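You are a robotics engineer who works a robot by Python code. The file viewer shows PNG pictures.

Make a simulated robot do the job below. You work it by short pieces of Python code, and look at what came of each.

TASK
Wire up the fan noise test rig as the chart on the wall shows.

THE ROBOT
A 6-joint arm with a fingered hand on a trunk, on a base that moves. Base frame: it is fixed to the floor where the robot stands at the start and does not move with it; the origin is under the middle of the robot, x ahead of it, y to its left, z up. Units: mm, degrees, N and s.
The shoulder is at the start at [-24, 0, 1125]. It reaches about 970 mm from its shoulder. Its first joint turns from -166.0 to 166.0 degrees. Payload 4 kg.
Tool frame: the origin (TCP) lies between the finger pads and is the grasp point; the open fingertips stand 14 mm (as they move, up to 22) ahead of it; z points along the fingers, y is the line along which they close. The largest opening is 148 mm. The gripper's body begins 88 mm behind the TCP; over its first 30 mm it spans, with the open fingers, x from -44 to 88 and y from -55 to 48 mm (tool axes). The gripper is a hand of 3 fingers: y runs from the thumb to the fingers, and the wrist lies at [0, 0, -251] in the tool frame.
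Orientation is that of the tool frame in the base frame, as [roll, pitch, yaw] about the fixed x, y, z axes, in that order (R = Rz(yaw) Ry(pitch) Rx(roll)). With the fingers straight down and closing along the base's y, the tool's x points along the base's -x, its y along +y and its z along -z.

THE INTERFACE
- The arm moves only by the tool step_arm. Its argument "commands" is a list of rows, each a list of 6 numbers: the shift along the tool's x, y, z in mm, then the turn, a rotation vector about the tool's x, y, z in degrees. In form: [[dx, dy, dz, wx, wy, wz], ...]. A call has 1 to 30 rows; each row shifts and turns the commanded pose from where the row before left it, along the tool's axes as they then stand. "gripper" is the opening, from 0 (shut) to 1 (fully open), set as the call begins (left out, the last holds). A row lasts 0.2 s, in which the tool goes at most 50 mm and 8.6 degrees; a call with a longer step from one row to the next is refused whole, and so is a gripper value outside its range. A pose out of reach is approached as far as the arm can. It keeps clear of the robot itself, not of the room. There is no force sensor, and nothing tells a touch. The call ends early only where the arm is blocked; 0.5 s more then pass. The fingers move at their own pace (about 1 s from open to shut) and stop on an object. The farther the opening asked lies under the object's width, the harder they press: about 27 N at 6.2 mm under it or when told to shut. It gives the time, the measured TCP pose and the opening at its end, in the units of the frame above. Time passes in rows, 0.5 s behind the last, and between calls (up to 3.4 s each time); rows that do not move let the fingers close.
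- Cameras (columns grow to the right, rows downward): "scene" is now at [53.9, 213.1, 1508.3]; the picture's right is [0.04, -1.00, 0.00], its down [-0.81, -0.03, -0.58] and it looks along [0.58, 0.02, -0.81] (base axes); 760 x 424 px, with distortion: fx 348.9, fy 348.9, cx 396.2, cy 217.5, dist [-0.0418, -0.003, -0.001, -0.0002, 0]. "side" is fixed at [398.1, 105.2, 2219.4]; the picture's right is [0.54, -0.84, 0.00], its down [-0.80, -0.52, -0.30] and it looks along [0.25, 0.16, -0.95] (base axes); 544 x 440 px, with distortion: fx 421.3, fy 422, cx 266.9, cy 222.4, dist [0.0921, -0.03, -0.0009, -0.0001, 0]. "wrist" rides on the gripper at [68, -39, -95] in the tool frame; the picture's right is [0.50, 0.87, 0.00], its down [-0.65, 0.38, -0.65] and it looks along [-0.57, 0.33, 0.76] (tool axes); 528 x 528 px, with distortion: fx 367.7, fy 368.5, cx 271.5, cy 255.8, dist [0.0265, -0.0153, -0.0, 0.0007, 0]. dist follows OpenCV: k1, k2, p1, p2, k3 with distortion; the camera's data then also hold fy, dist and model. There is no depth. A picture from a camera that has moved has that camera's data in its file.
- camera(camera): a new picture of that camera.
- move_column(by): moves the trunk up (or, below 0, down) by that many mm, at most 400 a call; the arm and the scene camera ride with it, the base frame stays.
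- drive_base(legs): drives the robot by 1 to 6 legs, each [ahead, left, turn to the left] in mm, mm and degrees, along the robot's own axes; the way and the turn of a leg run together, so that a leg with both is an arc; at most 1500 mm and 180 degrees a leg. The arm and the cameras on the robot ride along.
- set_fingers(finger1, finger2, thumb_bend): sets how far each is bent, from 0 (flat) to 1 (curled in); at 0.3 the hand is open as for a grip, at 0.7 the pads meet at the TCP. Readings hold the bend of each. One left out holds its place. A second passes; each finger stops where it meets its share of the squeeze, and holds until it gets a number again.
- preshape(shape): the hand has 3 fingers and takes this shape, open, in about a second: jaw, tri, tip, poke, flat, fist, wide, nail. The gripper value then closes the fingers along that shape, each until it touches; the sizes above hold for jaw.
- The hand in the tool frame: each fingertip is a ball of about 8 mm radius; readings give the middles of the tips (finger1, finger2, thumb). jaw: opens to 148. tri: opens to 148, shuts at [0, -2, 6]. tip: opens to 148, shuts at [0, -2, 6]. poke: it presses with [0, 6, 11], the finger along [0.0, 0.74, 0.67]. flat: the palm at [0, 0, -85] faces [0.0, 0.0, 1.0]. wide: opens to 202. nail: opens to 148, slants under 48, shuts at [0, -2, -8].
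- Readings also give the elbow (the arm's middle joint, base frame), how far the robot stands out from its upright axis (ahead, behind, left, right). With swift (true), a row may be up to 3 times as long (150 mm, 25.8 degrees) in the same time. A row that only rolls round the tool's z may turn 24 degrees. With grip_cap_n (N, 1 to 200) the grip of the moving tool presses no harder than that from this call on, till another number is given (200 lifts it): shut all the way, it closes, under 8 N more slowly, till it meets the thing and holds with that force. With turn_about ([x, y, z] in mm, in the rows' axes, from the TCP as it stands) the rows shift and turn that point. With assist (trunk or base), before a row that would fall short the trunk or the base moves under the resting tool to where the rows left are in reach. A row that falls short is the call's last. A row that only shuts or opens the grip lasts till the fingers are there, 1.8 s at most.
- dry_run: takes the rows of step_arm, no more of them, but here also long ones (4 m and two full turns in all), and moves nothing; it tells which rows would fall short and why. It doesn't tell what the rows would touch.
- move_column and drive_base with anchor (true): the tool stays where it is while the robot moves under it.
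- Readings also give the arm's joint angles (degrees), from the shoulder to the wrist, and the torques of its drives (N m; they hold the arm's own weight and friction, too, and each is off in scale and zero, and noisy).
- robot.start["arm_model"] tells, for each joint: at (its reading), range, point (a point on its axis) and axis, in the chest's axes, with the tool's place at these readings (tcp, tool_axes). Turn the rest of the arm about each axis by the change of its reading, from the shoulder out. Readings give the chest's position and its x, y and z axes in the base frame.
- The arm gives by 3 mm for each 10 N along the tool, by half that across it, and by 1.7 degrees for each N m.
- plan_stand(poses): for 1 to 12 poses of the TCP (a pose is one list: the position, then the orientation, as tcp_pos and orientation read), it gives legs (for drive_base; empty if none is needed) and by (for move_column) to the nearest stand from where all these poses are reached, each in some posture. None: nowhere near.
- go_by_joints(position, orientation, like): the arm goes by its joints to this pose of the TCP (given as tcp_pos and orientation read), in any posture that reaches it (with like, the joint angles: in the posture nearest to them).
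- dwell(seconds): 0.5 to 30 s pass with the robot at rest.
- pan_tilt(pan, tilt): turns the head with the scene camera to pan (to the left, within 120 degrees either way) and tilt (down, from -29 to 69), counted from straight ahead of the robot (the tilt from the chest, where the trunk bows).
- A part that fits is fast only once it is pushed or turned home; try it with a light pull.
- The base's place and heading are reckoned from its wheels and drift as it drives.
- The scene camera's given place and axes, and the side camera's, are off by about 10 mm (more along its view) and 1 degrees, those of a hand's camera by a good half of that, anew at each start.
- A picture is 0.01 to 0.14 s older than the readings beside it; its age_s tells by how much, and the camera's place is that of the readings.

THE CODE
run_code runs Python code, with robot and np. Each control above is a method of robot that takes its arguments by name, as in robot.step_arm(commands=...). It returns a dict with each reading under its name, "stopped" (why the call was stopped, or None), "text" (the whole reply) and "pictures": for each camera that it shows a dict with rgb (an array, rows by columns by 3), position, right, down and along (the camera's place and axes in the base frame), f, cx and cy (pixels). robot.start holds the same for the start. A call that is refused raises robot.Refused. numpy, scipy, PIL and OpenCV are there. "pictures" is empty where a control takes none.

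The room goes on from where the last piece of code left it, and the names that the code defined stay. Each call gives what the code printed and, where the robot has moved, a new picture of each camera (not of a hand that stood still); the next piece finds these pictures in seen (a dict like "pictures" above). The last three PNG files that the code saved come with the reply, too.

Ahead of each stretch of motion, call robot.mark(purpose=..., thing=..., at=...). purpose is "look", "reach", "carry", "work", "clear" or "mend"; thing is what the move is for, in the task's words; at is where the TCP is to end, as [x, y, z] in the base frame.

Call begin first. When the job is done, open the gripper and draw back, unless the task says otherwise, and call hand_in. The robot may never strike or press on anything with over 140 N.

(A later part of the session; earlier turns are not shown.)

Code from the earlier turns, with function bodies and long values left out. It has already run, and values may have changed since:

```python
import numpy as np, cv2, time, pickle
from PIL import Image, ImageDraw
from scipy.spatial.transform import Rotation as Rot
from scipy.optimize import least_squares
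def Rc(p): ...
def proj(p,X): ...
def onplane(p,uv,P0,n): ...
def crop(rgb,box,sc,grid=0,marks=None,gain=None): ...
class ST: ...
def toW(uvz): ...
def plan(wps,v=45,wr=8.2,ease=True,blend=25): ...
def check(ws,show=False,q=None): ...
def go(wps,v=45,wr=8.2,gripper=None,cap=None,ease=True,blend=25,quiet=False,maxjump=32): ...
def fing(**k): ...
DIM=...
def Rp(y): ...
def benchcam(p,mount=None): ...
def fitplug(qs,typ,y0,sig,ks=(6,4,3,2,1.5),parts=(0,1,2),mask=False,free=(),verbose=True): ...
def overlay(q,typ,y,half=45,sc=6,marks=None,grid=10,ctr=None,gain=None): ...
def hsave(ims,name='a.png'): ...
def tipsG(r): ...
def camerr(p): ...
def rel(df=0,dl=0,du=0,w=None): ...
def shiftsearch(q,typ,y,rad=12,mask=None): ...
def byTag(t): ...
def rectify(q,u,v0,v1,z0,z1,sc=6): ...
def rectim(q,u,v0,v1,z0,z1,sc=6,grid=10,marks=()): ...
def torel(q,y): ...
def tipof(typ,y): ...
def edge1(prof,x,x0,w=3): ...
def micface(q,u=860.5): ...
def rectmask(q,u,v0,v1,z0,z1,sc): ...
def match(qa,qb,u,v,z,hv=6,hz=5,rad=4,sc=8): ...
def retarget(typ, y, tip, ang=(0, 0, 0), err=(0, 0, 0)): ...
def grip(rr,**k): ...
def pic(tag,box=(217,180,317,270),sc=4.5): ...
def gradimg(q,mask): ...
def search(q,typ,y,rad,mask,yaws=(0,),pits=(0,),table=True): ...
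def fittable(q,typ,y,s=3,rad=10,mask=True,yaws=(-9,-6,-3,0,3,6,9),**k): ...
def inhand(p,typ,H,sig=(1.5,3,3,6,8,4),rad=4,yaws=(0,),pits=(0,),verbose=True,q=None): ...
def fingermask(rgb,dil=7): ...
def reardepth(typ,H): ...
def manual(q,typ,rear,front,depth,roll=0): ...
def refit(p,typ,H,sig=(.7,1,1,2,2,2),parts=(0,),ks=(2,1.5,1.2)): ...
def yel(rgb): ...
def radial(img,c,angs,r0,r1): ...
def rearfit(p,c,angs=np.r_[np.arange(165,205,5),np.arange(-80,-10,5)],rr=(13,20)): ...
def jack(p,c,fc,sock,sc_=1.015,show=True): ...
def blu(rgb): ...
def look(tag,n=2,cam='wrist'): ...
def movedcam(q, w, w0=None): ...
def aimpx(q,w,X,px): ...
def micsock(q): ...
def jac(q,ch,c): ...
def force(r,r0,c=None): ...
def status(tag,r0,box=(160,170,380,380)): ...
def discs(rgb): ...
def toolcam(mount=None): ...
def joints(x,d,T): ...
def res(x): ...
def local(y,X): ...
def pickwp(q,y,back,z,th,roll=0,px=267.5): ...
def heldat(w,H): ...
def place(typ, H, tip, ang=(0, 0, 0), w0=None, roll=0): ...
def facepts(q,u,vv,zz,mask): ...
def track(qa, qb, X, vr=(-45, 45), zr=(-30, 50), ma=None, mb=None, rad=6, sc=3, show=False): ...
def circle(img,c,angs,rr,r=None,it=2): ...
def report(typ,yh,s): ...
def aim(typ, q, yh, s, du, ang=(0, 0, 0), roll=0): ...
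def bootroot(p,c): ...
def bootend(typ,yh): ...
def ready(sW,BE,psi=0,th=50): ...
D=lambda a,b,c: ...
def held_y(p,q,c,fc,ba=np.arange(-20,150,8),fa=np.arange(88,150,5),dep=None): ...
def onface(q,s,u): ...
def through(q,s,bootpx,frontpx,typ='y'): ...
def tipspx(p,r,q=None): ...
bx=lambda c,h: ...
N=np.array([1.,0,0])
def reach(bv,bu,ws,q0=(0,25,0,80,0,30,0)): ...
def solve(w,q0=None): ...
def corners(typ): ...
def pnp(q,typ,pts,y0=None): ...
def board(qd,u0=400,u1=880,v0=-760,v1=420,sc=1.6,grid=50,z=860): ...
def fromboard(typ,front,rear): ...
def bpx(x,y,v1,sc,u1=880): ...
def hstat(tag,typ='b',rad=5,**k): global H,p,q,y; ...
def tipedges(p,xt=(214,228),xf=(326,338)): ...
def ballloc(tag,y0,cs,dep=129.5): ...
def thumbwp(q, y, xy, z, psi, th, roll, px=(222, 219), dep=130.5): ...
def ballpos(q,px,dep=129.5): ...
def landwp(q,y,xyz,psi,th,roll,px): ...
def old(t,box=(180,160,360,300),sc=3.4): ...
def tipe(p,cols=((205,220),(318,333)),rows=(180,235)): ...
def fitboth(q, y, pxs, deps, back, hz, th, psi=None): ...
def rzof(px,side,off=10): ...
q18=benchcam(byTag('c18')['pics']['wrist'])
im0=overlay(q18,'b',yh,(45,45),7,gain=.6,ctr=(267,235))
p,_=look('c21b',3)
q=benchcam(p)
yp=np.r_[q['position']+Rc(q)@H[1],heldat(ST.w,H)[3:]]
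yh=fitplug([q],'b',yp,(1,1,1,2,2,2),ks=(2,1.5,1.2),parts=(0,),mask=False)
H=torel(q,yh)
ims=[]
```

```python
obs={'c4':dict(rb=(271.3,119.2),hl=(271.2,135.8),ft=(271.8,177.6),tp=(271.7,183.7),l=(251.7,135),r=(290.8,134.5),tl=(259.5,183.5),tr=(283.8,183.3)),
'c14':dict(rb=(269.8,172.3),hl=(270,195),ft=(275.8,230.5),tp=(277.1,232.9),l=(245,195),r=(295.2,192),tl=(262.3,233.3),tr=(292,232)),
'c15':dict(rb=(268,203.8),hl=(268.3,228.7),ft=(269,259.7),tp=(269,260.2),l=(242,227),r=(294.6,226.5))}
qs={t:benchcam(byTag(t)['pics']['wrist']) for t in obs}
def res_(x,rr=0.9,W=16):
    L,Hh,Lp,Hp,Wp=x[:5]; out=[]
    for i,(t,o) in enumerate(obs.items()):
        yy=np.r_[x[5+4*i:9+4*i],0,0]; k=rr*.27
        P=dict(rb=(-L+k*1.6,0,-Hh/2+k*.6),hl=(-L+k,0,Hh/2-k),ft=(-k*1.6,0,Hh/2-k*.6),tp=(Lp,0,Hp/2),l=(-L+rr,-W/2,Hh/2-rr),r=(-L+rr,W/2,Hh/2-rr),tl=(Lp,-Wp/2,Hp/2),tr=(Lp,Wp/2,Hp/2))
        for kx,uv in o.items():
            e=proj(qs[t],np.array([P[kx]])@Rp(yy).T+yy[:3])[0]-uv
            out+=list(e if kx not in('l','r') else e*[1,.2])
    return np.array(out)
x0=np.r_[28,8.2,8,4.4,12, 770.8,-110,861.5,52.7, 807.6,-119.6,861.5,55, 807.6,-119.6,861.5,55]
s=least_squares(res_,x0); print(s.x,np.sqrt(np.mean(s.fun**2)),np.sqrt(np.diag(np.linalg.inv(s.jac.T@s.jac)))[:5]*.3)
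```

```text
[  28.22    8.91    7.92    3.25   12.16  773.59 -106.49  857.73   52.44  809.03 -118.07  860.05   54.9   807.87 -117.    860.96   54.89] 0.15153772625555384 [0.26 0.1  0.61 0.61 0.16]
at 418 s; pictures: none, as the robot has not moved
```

```python
from scipy.ndimage import map_coordinates
DIM['b'].update(L=28.1,W=16.0,H=8.9,Lp=7.9,Wp=12.1,Hp=4.2,rr=0.9)
DIM['w'].update(rr=0.9)
def boxedges(q,typ,y,skip=None):
    D=DIM[typ]; r=D['rr']; lo=np.array([-D['L']+r,-D['W']/2+r,-D['H']/2+r]); hi=np.array([-r,D['W']/2-r,D['H']/2-r])
    R=Rp(y); c=(q['position']-y[:3])@R; out=[]
    for ax in range(3):
        a,b=[i for i in range(3) if i!=ax]
        for sa in(-1,1):
            for sb in(-1,1):
                P=np.zeros(3); P[a]=hi[a] if sa>0 else lo[a]; P[b]=hi[b] if sb>0 else lo[b]
                va=sa*(c[a]-P[a])>0; vb=sb*(c[b]-P[b])>0
                if not(va or vb): continue
                n=int((hi[ax]-lo[ax])/(1.5 if ax==0 else .8))
                for t in np.linspace(lo[ax]+.3,hi[ax]-.3,n):
                    X=P.copy(); X[ax]=t; e=np.eye(3)[ax]; o=np.zeros(3); o[a]=sa; o[b]=sb
                    if va and vb:
                        if not(ax==1 and sa<0 and sb>0): continue
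                        nn=o/2**.5; kind=1
                    else:
                        nn=np.cross(e,c-X); nn/=np.linalg.norm(nn); nn*=np.sign(nn@o); kind=0
                    Xs=X+r*nn
                    if kind==0 and Xs[0]<-D['L']+2*r:   # hidden by boot or cable?
                        d=c-Xs; tt=np.linspace(0,25,12)[:,None]*d/np.linalg.norm(d)+Xs
                        if ((np.hypot(tt[:,1],tt[:,2])<D['rb']+.9)&(tt[:,0]<-D['L']+1)).any(): continue
                    if kind==0 and Xs[0]>-2*r and abs(Xs[1])<D['Wp']/2+.3 and ax==1:
                        d=Xs-c; d/=np.linalg.norm(d); s_=(Xs[2]-D['Hp']/2)/max(-d[2],1e-3)
                        if Xs[0]+d[0]*s_<D['Lp']-1.5: continue
                    if skip is not None and skip(Xs): continue
                    out.append((Xs,e,kind))
    return out
def flatfit(q,typ,y0,sig=(2,2,2,5,3,4),ks=(4,2.5,1.5,1.2),skip=None,pxskip=None,yp=None,verbose=True):
    f=cv2.GaussianBlur(q['rgb'].astype(np.float32)**.8,(0,0),.6); y=np.array(y0,float); yp=np.array(y0 if yp is None else yp,float)
    for k in ks:
        E=boxedges(q,typ,y,skip); X=np.array([e[0] for e in E]); T=np.array([e[1] for e in E]); K=np.array([e[2] for e in E]); R=Rp(y)
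        U=proj(q,X@R.T+y[:3]); t=proj(q,(X+T*.5)@R.T+y[:3])-U; t/=np.linalg.norm(t,axis=1)[:,None]; n=np.c_[-t[:,1],t[:,0]]
        ss=np.arange(-k-1,k+1.01,.25); G=U[:,None]+ss[None,:,None]*n[:,None]
        V=np.stack([map_coordinates(f[...,c_],[G[...,1],G[...,0]],order=1) for c_ in range(3)],-1)
        g=np.linalg.norm(V[:,8:]-V[:,:-8],axis=2); Lm=V.sum(2); rg=2*Lm[:,4:-4]-Lm[:,8:]-Lm[:,:-8]; S=np.where(K[:,None]==1,rg,g); s2=ss[4:-4]
        i=(S*np.exp(-.5*(s2/(k*1.2))**2)).argmax(1); ok=(i>0)&(i<len(s2)-1)&(S[np.arange(len(i)),i]>2)
        if pxskip is not None: ok&=~pxskip(U)
        d=s2[i]; Ut=(U+d[:,None]*n)[ok]; wt=np.where(K==1,.6,1)[ok]
        fr=lambda z: np.r_[wt*((proj(q,X[ok]@Rp(z).T+z[:3])-Ut)*n[ok]).sum(1)/.6,(z-yp)/np.array(sig)]
        s=least_squares(fr,y,loss='soft_l1'); y=s.x
    if verbose: print('flat',y,'+-',np.sqrt(np.diag(np.linalg.inv(s.jac.T@s.jac))),'n',ok.sum(),'med %.2f'%np.median(np.abs(s.fun[:-6])*.6))
    return y
def fdots(q,typ,y):
    D=DIM[typ]; X=[e[0] for e in boxedges(q,typ,y)]+[(D['Lp'],v,D['Hp']/2) for v in np.linspace(-D['Wp']/2,D['Wp']/2,7)]
    return proj(q,np.array(X)@Rp(y).T+y[:3])
def fover(q,typ,y,half=(45,45),sc=7,ctr=None,marks=None,gain=.6):
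    U=fdots(q,typ,y); c=np.round(U.mean(0)).astype(int) if ctr is None else np.array(ctr); box=(c[0]-half[0],c[1]-half[1],c[0]+half[0],c[1]+half[1])
    im=crop(q['rgb'],box,sc,grid=10,marks=marks,gain=gain); d=ImageDraw.Draw(im)
    for u in U: x_,y_=(u-box[:2]+.5)*sc; d.ellipse([x_-1,y_-1,x_+1,y_+1],fill=(0,255,255))
    return im
held=lambda X: -23<X[0]<-5
ims=[]
for t,y0 in (('c15',np.r_[807.87,-117,860.96,54.89,0,0]),('c18',np.r_[809.2,-118.1,874.2,53.5,0,0.7])):
    qq=benchcam(byTag(t)['pics']['wrist']); yy=flatfit(qq,'b',y0,skip=held if t=='c18' else None); ims.append(fover(qq,'b',yy,sc=6.5)); H=torel(qq,yy)
yp=np.r_[q['position']+Rc(q)@H[1],heldat(ST.w,H)[3:]]
yh=flatfit(q,'b',yp,sig=(1,1,1,2,1.5,2),skip=lambda X: held(X) or (X[0]>-3 and abs(X[1])<6)); print(yp); ims.append(fover(q,'b',yh,sc=6.5)); H=torel(q,yh)
hsave(ims,'a.png'); print(tipof('b',yh))
```

```text
flat [ 807.52 -117.51  861.03   54.84   -0.28   -1.3 ] +- [0.22 0.3  0.19 0.21 0.39 0.55] n 75 med 0.05
flat [ 809.17 -116.93  873.55   54.39   -0.42    1.16] +- [0.29 0.38 0.24 0.29 0.42 0.57] n 53 med 0.15
flat [ 809.84 -122.57  874.36   22.85    1.92    1.  ] +- [0.39 0.19 0.22 0.27 0.4  0.55] n 53 med 0.10
[ 809.24 -122.78  874.19   21.58   -0.31    1.36]
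[ 817.11 -119.5   874.62]
at 418 s; pictures: a.png
```

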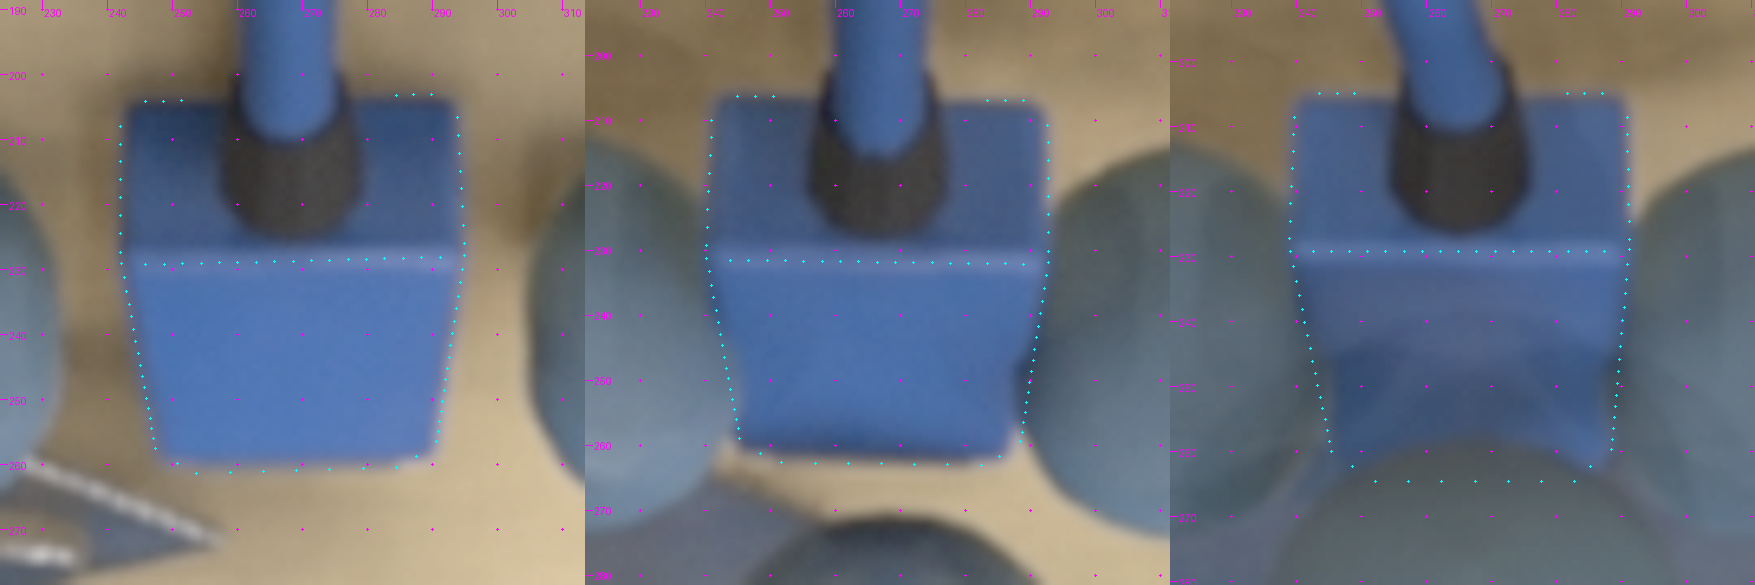

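```python
sA=np.array([855.8,-128.96,897.14]); qA=q
w=aim('b',q,yh,sA,-9,ang=(0,1.5,0)); print(w)
robot.mark(purpose='carry',thing='blue plug to LOGGER RIGHT',at=list(np.round(toW(w[:3]),0)))
go([rel(-12,0,0,w),w],v=[14,7],wr=6)
p,_=look('c23',3); q=benchcam(p); print(tipsG(ST.r).ravel(),camerr(p))
def predH(q,H):
    R=Rc(q)@H[0]; e=Rot.from_matrix(R).as_euler('ZYX',degrees=True); return np.r_[q['position']+Rc(q)@H[1],e[0],-e[1],e[2]]
yp=predH(q,H)
def sockmarks(q,s,w=6.5,h=2.75): return proj(q,s+np.array([[0,w,h],[0,-w,h],[0,w,-h],[0,-w,-h]]))
fover(q,'b',yp,(70,55),7,ctr=(267,235),marks=sockmarks(q,sA)).save('a.png'); print(yp,tipof('b',yp)-sA)
```

```text
[ 820.27 -131.38  902.07   -0.55   28.26   -0.91]
t 420.2 7 rows; at [ 820.27 -131.38  902.07   -0.55   28.26   -0.91] err [-2.2   2.56  1.66  0.29  0.48  0.01] q [-8.0, 21.2, 0.0, 81.5, -9.1, 36.7, -48.2]
[ -8.1   14.37  -7.2  -14.31   0.41 -38.2   -8.64 -15.57  -7.6 ] [-1.85  2.13  2.11]
[ 837.38 -129.05  897.93    0.38    1.7    -0.17] [-10.52  -0.03   1.03]
at 421 s; pictures: scene, wrist, side, a.png
```

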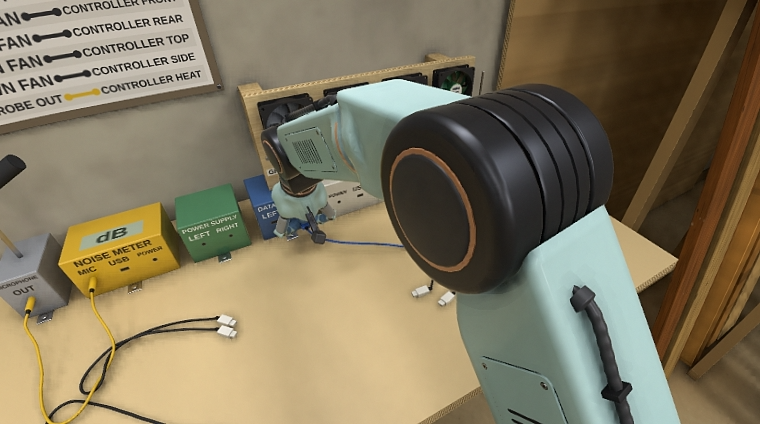

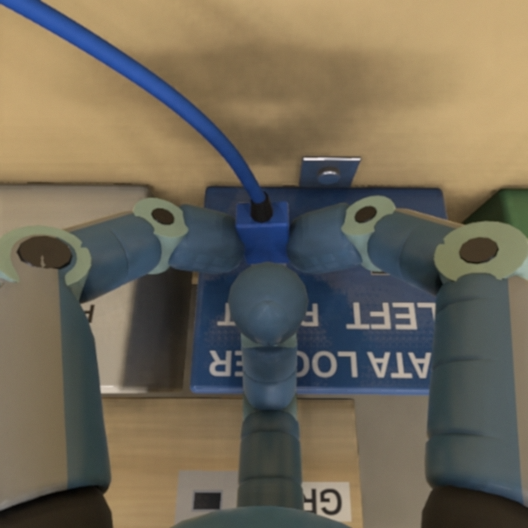

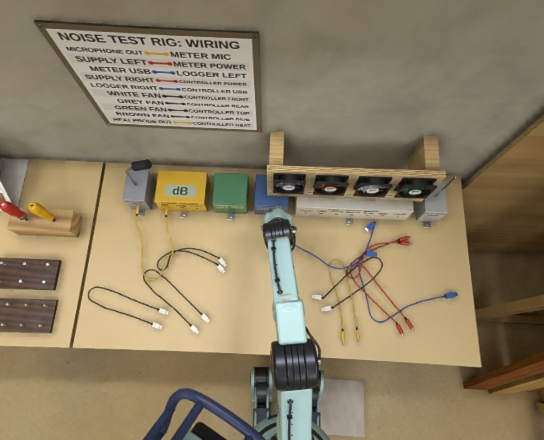

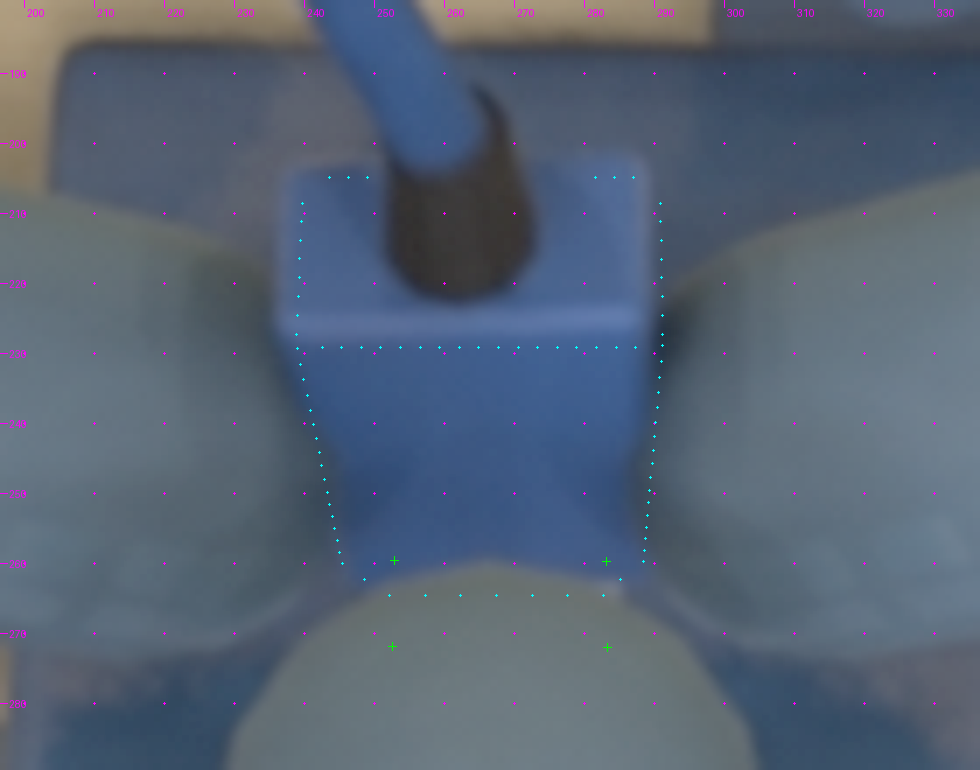

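```python
y0=yp.copy(); y0[3]+=2.5; y0[4]+=2.5
yh=flatfit(q,'b',y0,sig=(1,1,1,3,2.5,2),skip=lambda X: held(X) or (X[0]>-3 and abs(X[1])<6))
s=track(qA,q,sA,vr=(-25,75),zr=(5,50),show=True); print(s)
im=Image.open('a.png').copy() if False else None
fover(q,'b',yh,(50,45),9,ctr=(265,235)).save('c.png'); print(yh,tipof('b',yh))
```

```text
flat [ 835.99 -129.03  898.91    2.05    4.59   -1.3 ] +- [0.47 0.13 0.25 0.29 0.44 0.6 ] n 54 med 0.17
track [-0.14 -0.18] ncc 0.91 area 371
[ 855.8  -129.1   896.96]
[ 835.99 -129.03  898.91    2.05    4.59   -1.3 ] [ 843.86 -128.74  899.54]
at 421 s; pictures: c.png
```

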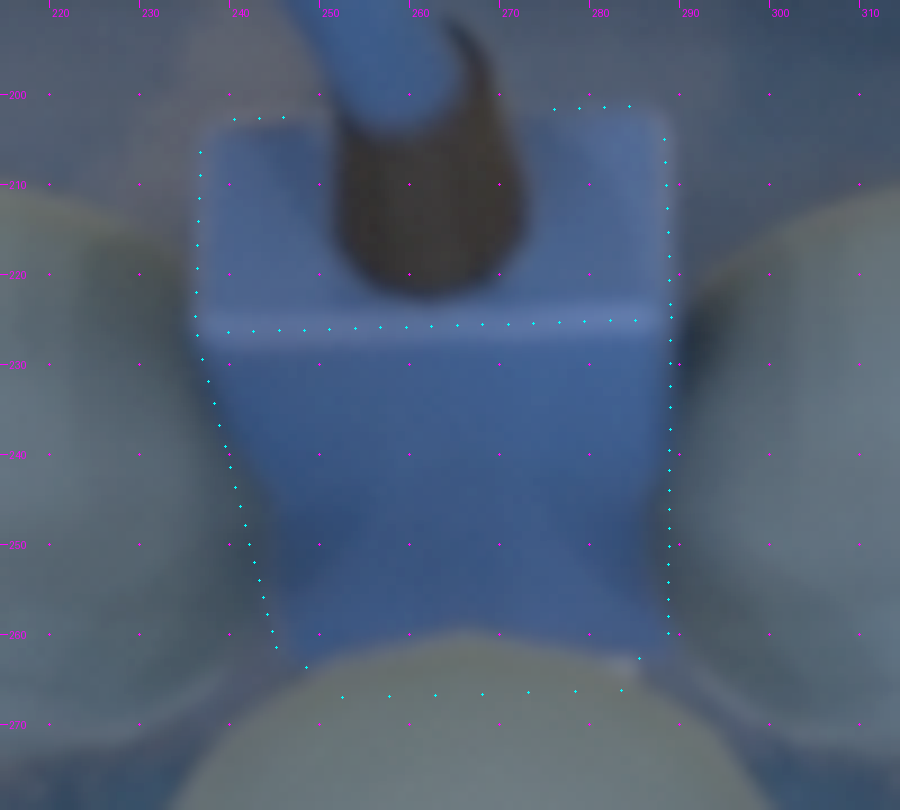

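```python
def pivotrot(y,dy,dp,back=19):
    P=y[:3]-back*Rp(y)[:,0]; z=y.copy(); z[3]+=dy; z[4]+=dp; z[:3]=P+back*Rp(z)[:,0]; return z
hs=lambda X: held(X) or (X[0]>-3 and abs(X[1])<6)
yh=flatfit(q,'b',pivotrot(yp,2,2.5),sig=(.2,1,1,3,2.5,2),skip=hs); print(tipof('b',yh)-s)
H=torel(q,yh); qB=q; sB=s
w=aim('b',q,yh,s+[0,0,-.4],-2.5,ang=(1,yh[4],0)); print(w)
go([w],v=5,wr=3)
p,_=look('c24',3); q=benchcam(p); print(tipsG(ST.r).ravel(),camerr(p))
yp=predH(q,H); yh=flatfit(q,'b',pivotrot(yp,0,1),sig=(.2,1,1,2,2,2),skip=hs)
s=track(qA,q,sA,vr=(-25,75),zr=(5,50)); print('tip-socket',tipof('b',yh)-s)
fover(q,'b',yh,(50,45),9,ctr=(265,235),marks=sockmarks(q,s)).save('a.png')
```

```text
flat [ 837.11 -129.09  898.55    1.96    5.     -1.23] +- [0.29 0.13 0.22 0.3  0.44 0.6 ] n 54 med 0.20
[-10.82   0.28   2.28]
[ 828.77 -130.78  899.8    -1.03   28.41    0.15]
t 423.5 4 rows; at [ 828.77 -130.78  899.8    -1.03   28.41    0.15] err [-6.2   3.24  4.27  0.1   1.4  -0.14] q [-7.8, 21.7, 0.0, 81.2, -8.5, 35.4, -47.8]
[ -8.26  13.89  -8.6  -18.29   0.52 -45.3   -7.88 -15.66  -9.3 ] [-6.08  3.59  2.24]
flat [ 842.11 -127.84  899.94    2.06    9.88   -2.3 ] +- [0.37 0.14 0.23 0.33 0.47 0.66] n 52 med 0.25
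track [ 0.26 -0.5 ] ncc 0.92 area 360
tip-socket [-5.92  1.14  4.65]
at 424 s; pictures: scene, wrist, side, a.png
```

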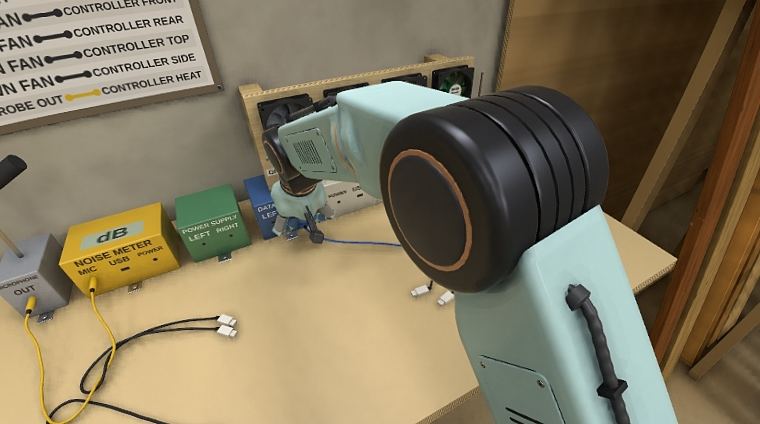

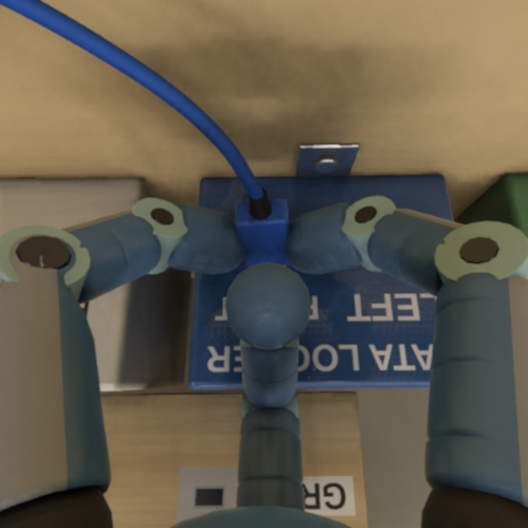

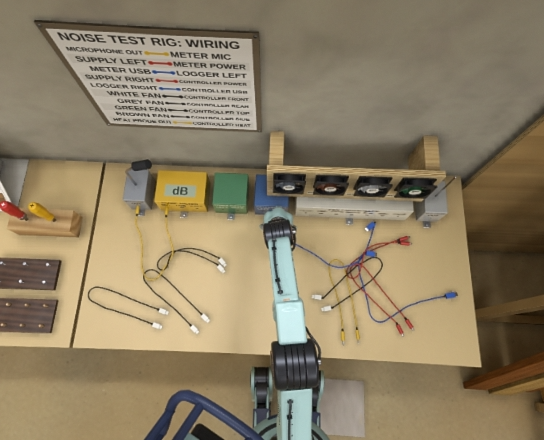

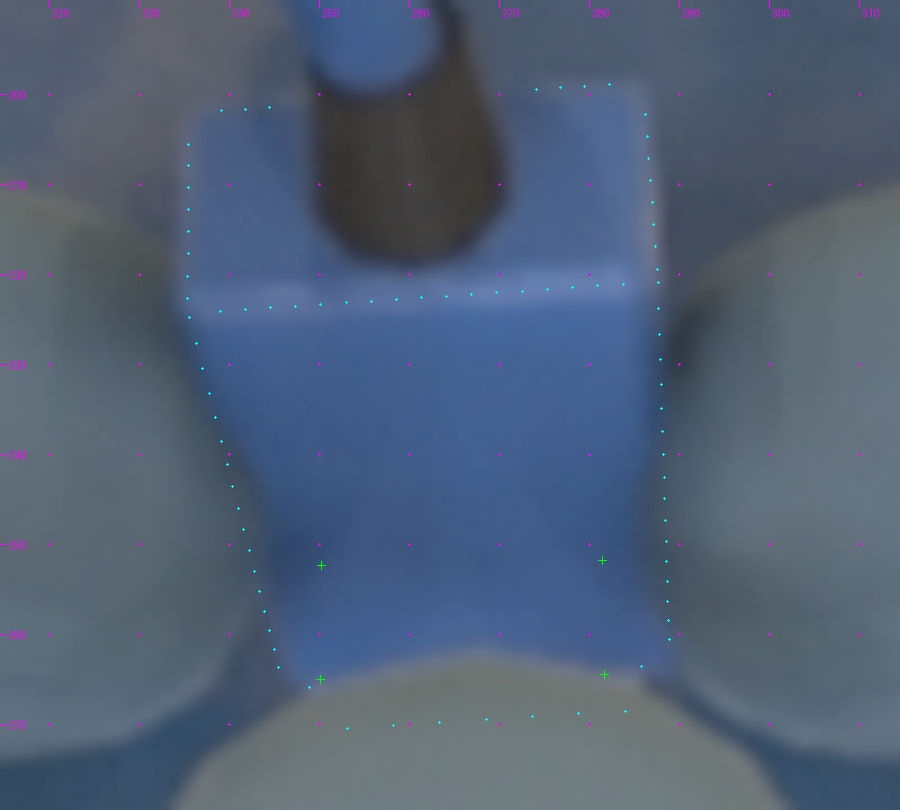

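```python
H=torel(q,yh)
def pivotP(y,back=18.6): return y[:3]+Rp(y)@np.array([-back,0,4.0])
def wpP(H,P,psi,th,roll=0,e=(0,0,0),back=18.6):
    w=np.r_[P,psi,th,roll]
    for _ in range(2): w[:3]+=P-e-pivotP(heldat(w,H),back)
    return w
e0=np.array([-1.5,2.5,1.0])
w1=wpP(H,np.array([827.5,-66,940.]),-2,5,2,e0); print(w1,heldat(w1,H))
robot.mark(purpose='mend',thing='blue plug',at=list(np.round(toW(w1[:3]),0)))
go([[817,-130,903,-1,28.4,0],[816,-112,930,-1.5,24,1],rel(-4,0,0,w1),w1],v=[10,20,22,6],wr=6)
p,_=look('c25',3); q=benchcam(p); print(tipsG(ST.r).ravel(),camerr(p))
yp=predH(q,H); yh=flatfit(q,'b',pivotrot(yp,0,3),sig=(.3,1,1,3,4,3),skip=hs); print('theta_eff',ST.w[4]-yh[4],'P',pivotP(yh),'tip',tipof('b',yh))
fover(q,'b',yh,(50,45),9,ctr=(265,235)).save('a.png')
```

```text
[831.31 -67.65 942.34  -2.     5.     2.  ] [845.94 -67.92 930.37   1.71 -14.85   1.09]
t 425.6 8 rows; at [831.31 -67.65 942.34  -2.     5.     2.  ] err [-1.96  3.81  0.66  0.03  0.05 -0.07] q [-11.9, 48.8, 0.0, 19.6, -1.7, 93.9, -48.1]
[ -7.97  11.99  -9.   -14.36   0.32 -40.8   -7.88 -15.66  -9.3 ] [-0.14  3.42 -0.19]
flat [846.33 -65.08 931.61   1.13  -8.72   1.7 ] +- [0.29 0.13 0.36 0.3  0.53 0.79] n 53 med 0.24
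theta_eff 13.719898193924221 P [828.56 -65.55 938.39] tip [854.14 -64.92 930.42]
at 426 s; pictures: scene, wrist, side, a.png
```

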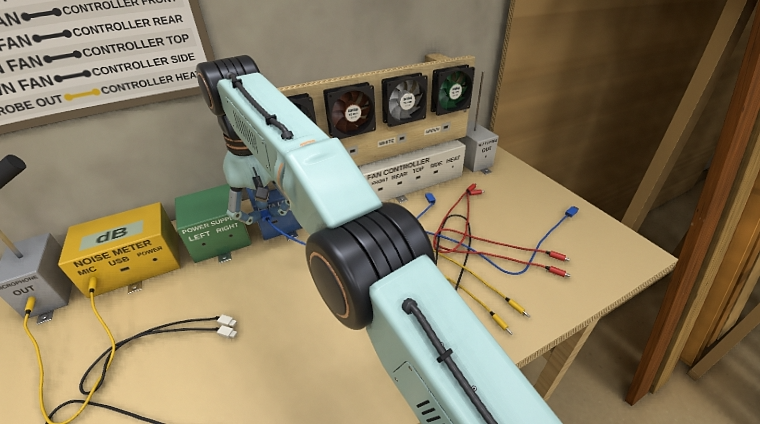

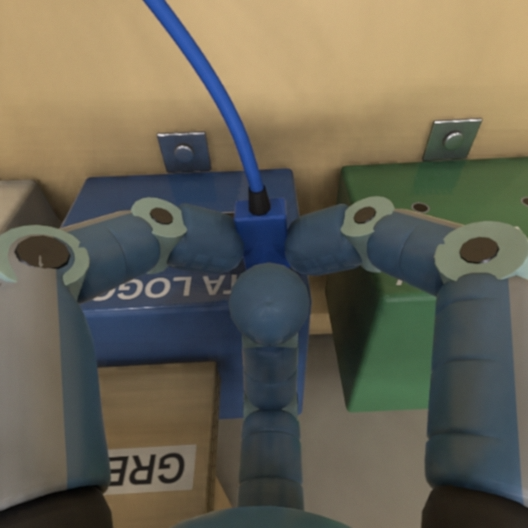

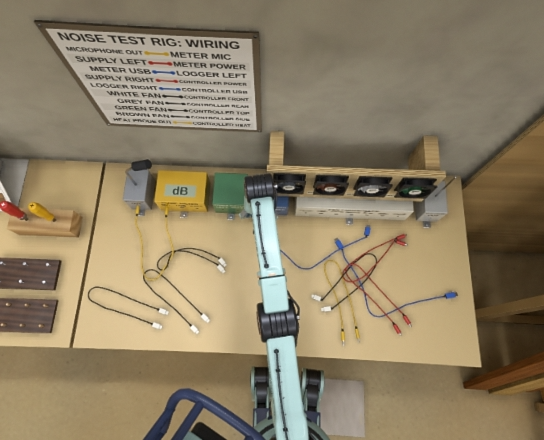

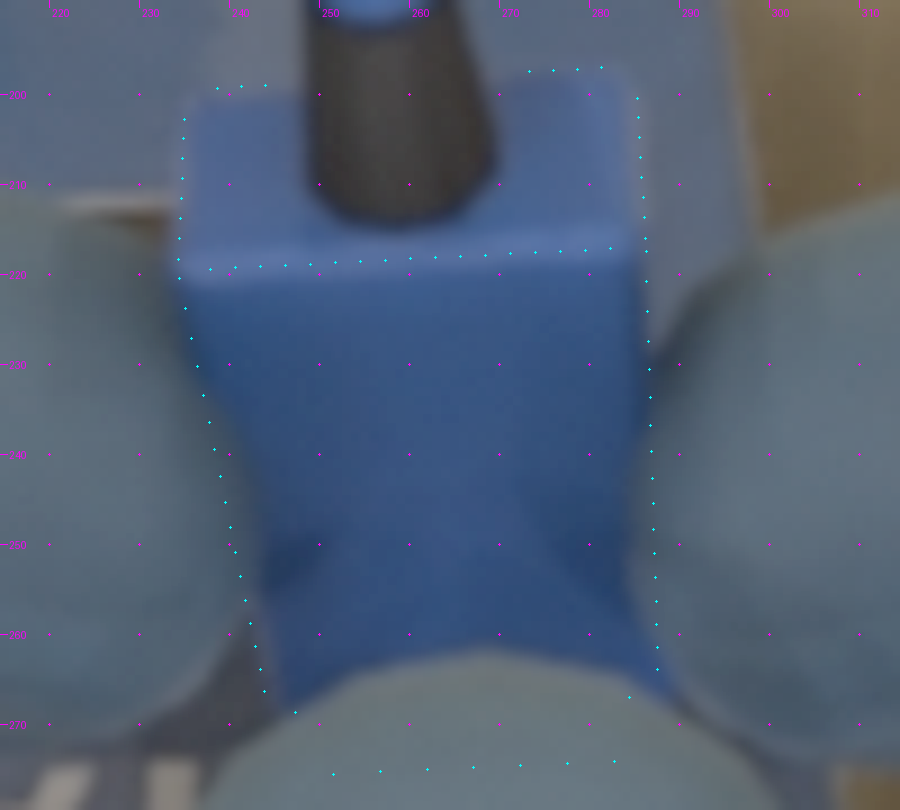

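```python
H=torel(q,yh); e=camerr(p); zt_=932.3; uf=856.4
def arcwp(fe,th,inter=.7,rad=26.6): return wpP(H,np.array([uf-rad*np.cos(np.radians(fe))+inter,-65.5,zt_+rad*np.sin(np.radians(fe))]),-2.5,th,1,e)
ws=[arcwp(14,5,.5),arcwp(22,8),arcwp(30,13),arcwp(36,17)]; print(np.array(ws))
robot.mark(purpose='work',thing='blue plug',at=list(np.round(toW(ws[-1][:3]),0)))
go(ws,v=2.5,wr=2.5,blend=2)
p,_=look('c26',3); q=benchcam(p); print(tipsG(ST.r).ravel(),camerr(p))
crop(p['rgb'],(200,180,335,300),7,grid=10,gain=.6).save('a.png')
```

```text
[[833.87 -67.62 942.68  -2.5    5.     1.  ]
 [835.02 -67.62 946.34  -2.5    8.     1.  ]
 [836.3  -67.61 949.86  -2.5   13.     1.  ]
 [837.53 -67.6  952.33  -2.5   17.     1.  ]]
[832.12 -67.64 942.44  -2.16   5.     1.68] [-11.64  52.55   0.    12.08  -1.94  97.6  -48.27] 0.9
[834.   -67.62 943.09  -2.5    5.34   1.  ] [-11.91  52.52   0.    12.08  -2.8   97.27 -47.85] 1.6
[834.63 -67.62 945.1   -2.5    6.98   1.  ] [-12.05  57.09   0.     2.05  -3.24 101.48 -48.07] 0.0
[835.26 -67.62 947.    -2.5    8.95   1.  ] [-12.21  56.9    0.     2.    -3.71 100.74 -48.02] 4.2
[835.9  -67.61 948.76  -2.5   11.43   1.  ] [-12.43  56.68   0.     2.    -4.32  99.78 -47.93] 9.7
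[836.58 -67.6  950.43  -2.5   13.91   1.  ] [-12.64  56.48   0.     2.    -4.93  98.81 -47.82] 15.3
[837.28 -67.6  951.83  -2.5   16.18   1.  ] [-12.84  56.31   0.     2.    -5.5   97.91 -47.7 ] 20.4
[837.53 -67.6  952.33  -2.5   17.     1.  ] [-12.92  56.26   0.     2.    -5.71  97.59 -47.66] 22.2
Traceback (most recent call last):
  File "code275", line 5, in <module>
    go(ws,v=2.5,wr=2.5,blend=2)
    ~~^^^^^^^^^^^^^^^^^^^^^^^^^
Exception: IK trouble 22.2 10.0
at 426 s; pictures: none, as the robot has not moved
```

```python
ws=[arcwp(12,6.5,.5),arcwp(22,9),arcwp(30,13),arcwp(36,17)]
go(ws,v=2.5,wr=2.5,blend=2)
p,_=look('c26',3); q=benchcam(p); print(tipsG(ST.r).ravel(),camerr(p))
crop(p['rgb'],(200,180,335,300),7,grid=10,gain=.6).save('a.png')
```

```text
t 427.6 9 rows; at [837.53 -67.6  952.33  -2.5   17.     1.  ] err [-2.4   3.56  0.62  0.44 -0.08 -0.04] q [-13.2, 32.7, 0.0, 50.3, -6.2, 68.1, -45.1]
[ -8.27  13.67  -9.2  -14.36   0.32 -40.8   -9.56 -16.76  -9.4 ] [-0.7   2.61  1.07]
at 428 s; pictures: scene, wrist, side, a.png
```

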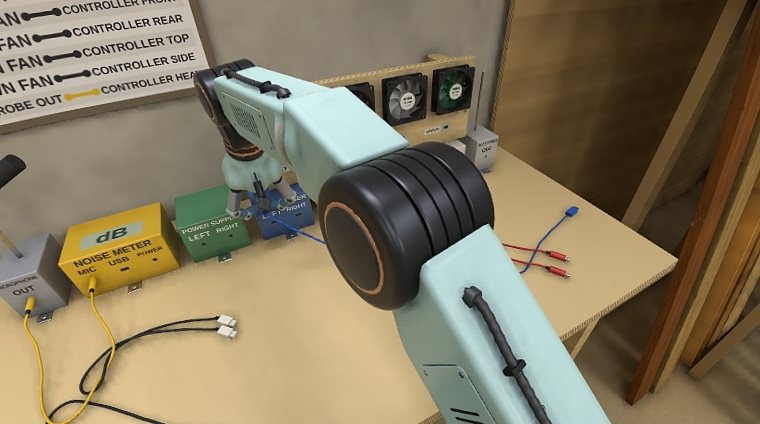

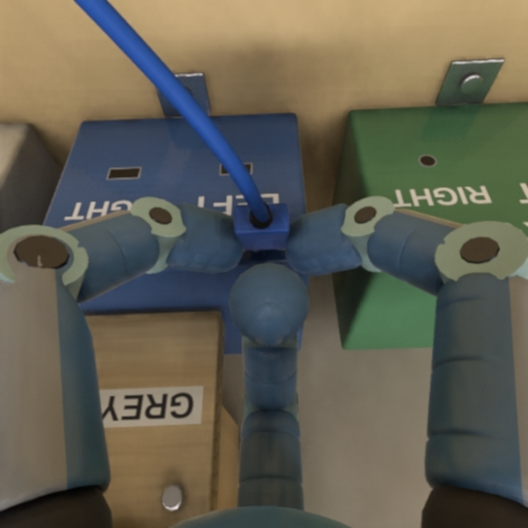

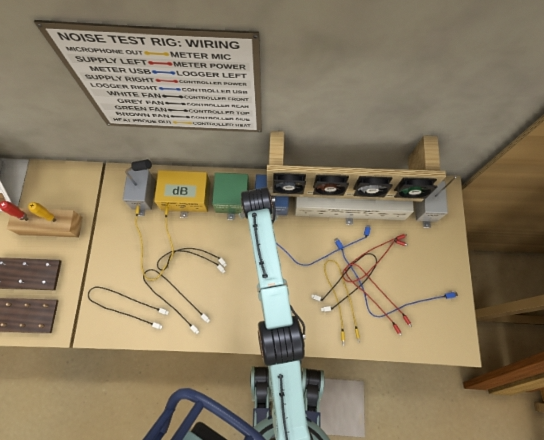

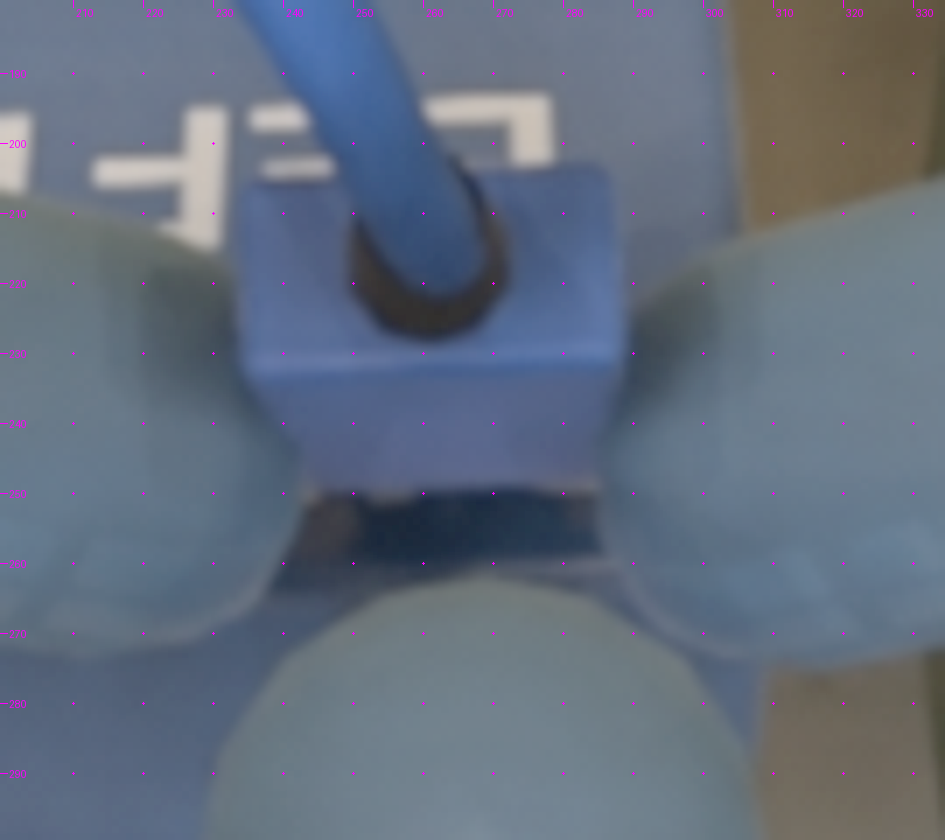

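```python
y0=pnp(q,'b',dict(Rbl=(233.8,205),Rbr=(287.5,202),Rtl=(234,233),Rtr=(288.8,230.5),Ftl=(243,250),Ftr=(285.5,248.3)))
yh=flatfit(q,'b',y0,sig=(2,2,2,3,4,3),ks=(2,1.5,1.2),skip=held); print('theta_eff',ST.w[4]-yh[4],'P',pivotP(yh),'tip',tipof('b',yh))
for px in [(215,245),(313,245)]:
    X=ballpos(q,px,119); print(X,(X-yh[:3])@Rp(yh))
fover(q,'b',yh,(50,45),9,ctr=(265,230)).save('a.png')
```

```text
pnp [849.63 -66.33 939.32  -1.24 -22.58  -0.81] rms 0.36
flat [848.86 -65.55 940.28   0.59 -21.53   0.68] +- [0.45 0.12 0.29 0.3  0.21 0.59] n 65 med 0.24
theta_eff 38.53131701155441 P [833.03 -65.76 950.83] tip [856.21 -65.47 937.38]
[835.19 -81.45 951.49] [-16.99 -15.69   5.53]
[836.49 -49.78 952.25] [-15.75  15.98   6.47]
at 428 s; pictures: a.png
```

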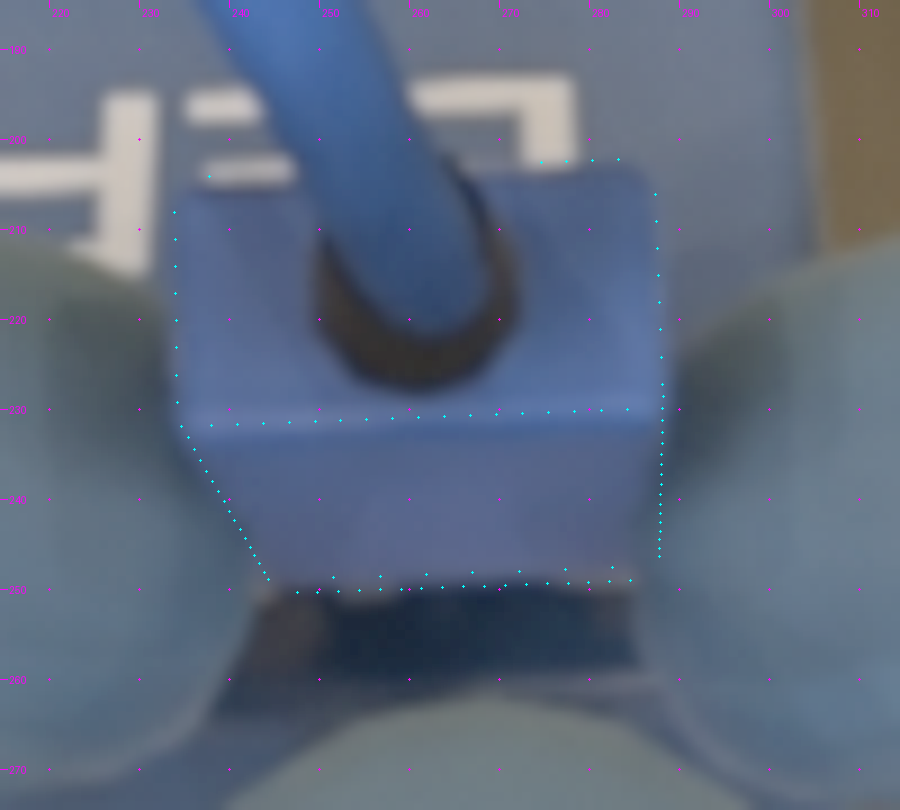

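```python
H=torel(q,yh); e=camerr(p); BK=16.5
P0=pivotP(yh,BK); print(P0)
ws=[wpP(H,P0+[1.2,0,1.8],-2.5,20,1,e,BK),wpP(H,P0+[2.4,0,3.4],-2.5,23,1,e,BK)]; print(np.array(ws))
go(ws,v=2,wr=2,blend=2)
p,_=look('c27',3); q=benchcam(p); print(tipsG(ST.r).ravel(),camerr(p))
crop(p['rgb'],(200,180,335,300),7,grid=10,gain=.6).save('a.png')
```

```text
[834.98 -65.74 950.06]
[[838.5  -67.36 954.13  -2.5   20.     1.  ]
 [839.53 -67.36 955.81  -2.5   23.     1.  ]]
t 429.1 5 rows; at [839.53 -67.36 955.81  -2.5   23.     1.  ] err [-1.93  3.73  1.21  0.05 -0.21 -0.07] q [-13.8, 28.0, 0.0, 59.3, -8.8, 58.2, -42.7]
[ -8.27  13.67  -9.2  -14.36   0.32 -40.8   -9.56 -16.76  -9.4 ] [-0.21  1.8   1.83]
at 429 s; pictures: scene, wrist, side, a.png
```

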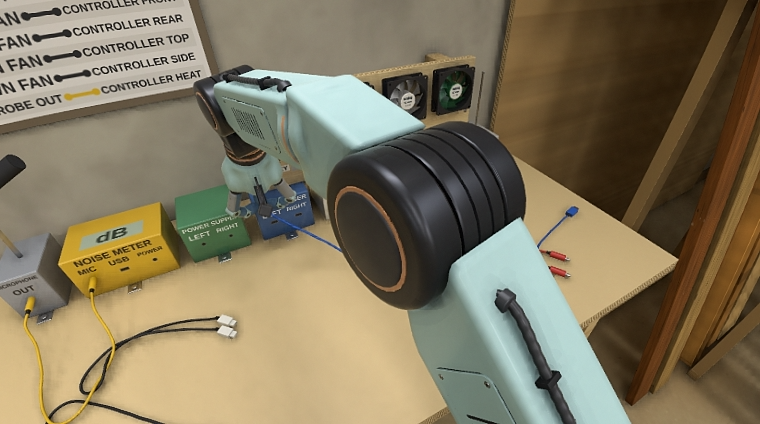

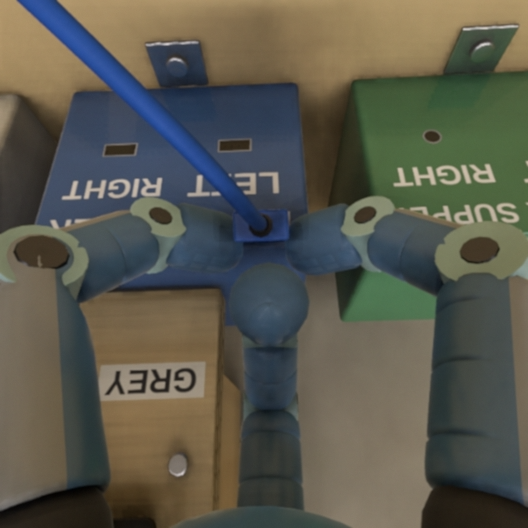

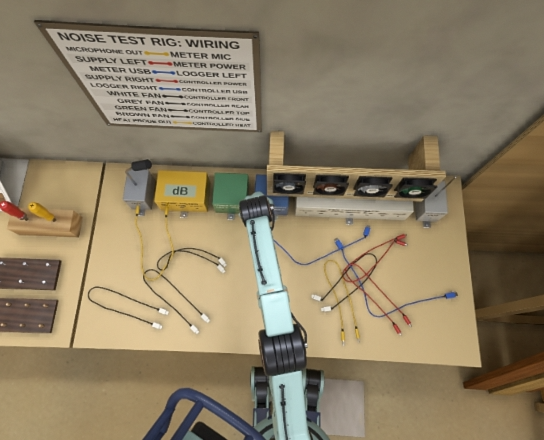

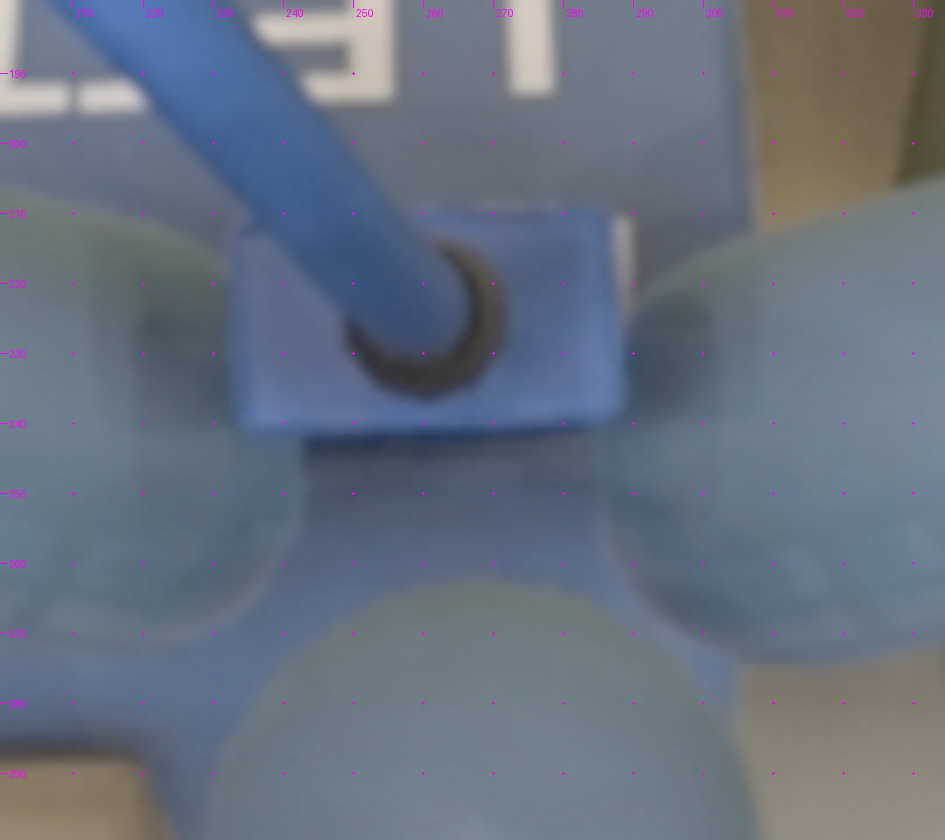

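```python
yp=predH(q,H)
def pivot(y,dy,dp,back,up=4.0):
    o=np.array([-back,0,up]); P=y[:3]+Rp(y)@o; z=y.copy(); z[3]+=dy; z[4]+=dp; z[:3]=P-Rp(z)@o; return z
yh=flatfit(q,'b',pivot(yp,0,-13,BK),sig=(.7,1,.7,2,3,3),ks=(3,2,1.5,1.2),skip=held); print('theta_eff',ST.w[4]-yh[4],'P',pivotP(yh,BK),pivotP(yp,BK),'tip',tipof('b',yh))
im0=fover(q,'b',yh,(50,45),7,ctr=(265,230))
s=track(qA,q,sA,vr=(-25,75),zr=(-15,25)); qC=q; sC=s
y2=pivot(yh,0,5,BK); H=torel(q,y2)
w=aim('b',q,y2,s,-6,ang=(1.5,0,0)); print(w)
wps=[rel(-7,0,0),[822,-85,945,-2.5,30,1],rel(-8,0,3,w),w]
c=check(plan(wps,v=[8,25,25,7],wr=4.5),show=True)
im0.save('a.png')
```

```text
flat [849.79 -66.56 942.9    0.43 -28.16   0.98] +- [0.43 0.24 0.23 0.6  0.16 0.42] n 67 med 0.16
theta_eff 51.15815840577556 P [837.13 -66.72 954.21] [837.67 -66.53 953.9 ] tip [856.76 -66.5  939.17]
track [-0.89 -0.71] ncc 0.83 area 2153
[ 826.22 -131.02  902.18   -0.78   45.98    0.98]
[837.12 -67.27 955.8   -2.5   23.01   1.  ] [-13.56  28.01   0.    59.85  -8.74  57.53 -42.8 ] 0.0
[830.34 -71.07 953.39  -2.5   24.56   1.  ] [-13.46  25.46   0.    65.14  -9.54  53.33 -42.07] 0.0
[823.93 -82.06 946.66  -2.48  28.84   1.  ] [-12.79  21.5    0.    74.28 -11.66  44.06 -40.48] 0.0
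[821.27 -93.91 937.27  -2.17  33.1    1.  ] [-11.8   18.92   0.    81.64 -14.    35.13 -38.99] 0.0
[ 820.26 -106.14  926.67   -1.71   37.36    0.99] [-10.58  17.22   0.    87.94 -17.08  26.33 -36.91] 0.0
[ 819.25 -118.37  916.06   -1.25   41.62    0.99] [ -9.25  16.09   0.    93.62 -22.48  17.65 -32.5 ] 0.0
[ 819.38 -129.82  905.74   -0.83   45.6     0.98] [ -7.89  15.71   0.    98.19 -34.81   9.85 -21.12] 0.0
[ 824.25 -131.    902.92   -0.78   45.98    0.98] [ -7.67  16.47   0.    97.63 -35.98   9.25 -20.08] 0.0
[ 826.22 -131.02  902.18   -0.78   45.98    0.98] [ -7.64  16.78   0.    97.23 -35.55   9.3  -20.54] 0.0
at 429 s; pictures: a.png
```

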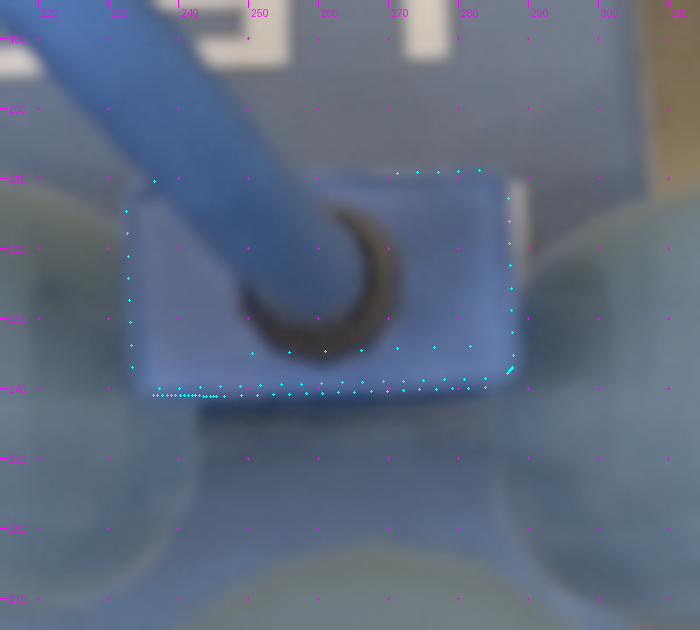

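```python
robot.mark(purpose='carry',thing='blue plug to LOGGER RIGHT',at=list(np.round(toW(w[:3]),0)))
go(wps,v=[8,25,25,7],wr=4.5)
p,_=look('c28',3); q=benchcam(p); print(tipsG(ST.r).ravel(),camerr(p))
yp=predH(q,H); yh=flatfit(q,'b',yp,sig=(.5,1,1,2,4,3),skip=held); print('theta_eff',ST.w[4]-yh[4],'P',pivotP(yh,BK),pivotP(yp,BK))
s=track(qA,q,sA,vr=(-25,75),zr=(5,50)); print('tip-socket',tipof('b',yh)-s)
fover(q,'b',yh,(55,50),8,ctr=(265,235),marks=sockmarks(q,s)).save('a.png')
```

```text
t 431.1 9 rows; at [ 826.22 -131.02  902.18   -0.78   45.98    0.98] err [-2.07  3.69  0.08  0.41 -0.08  0.04] q [-8.0, 16.3, 0.0, 97.6, -34.7, 9.4, -21.5]
[ -7.97  12.8   -8.6  -14.36   0.32 -40.8   -8.94 -15.28  -8.5 ] [0.58 3.56 0.26]
flat [ 847.84 -128.64  894.82   -0.1     5.48    3.6 ] +- [0.6  0.14 0.08 0.33 0.28 0.59] n 49 med 0.19
theta_eff 40.50649258335702 P [ 831.04 -128.86  897.22] [ 826.19 -128.    898.6 ]
track [ 1.03 -0.91] ncc 0.89 area 296
tip-socket [-0.09 -0.72 -0.65]
at 431 s; pictures: scene, wrist, side, a.png
```

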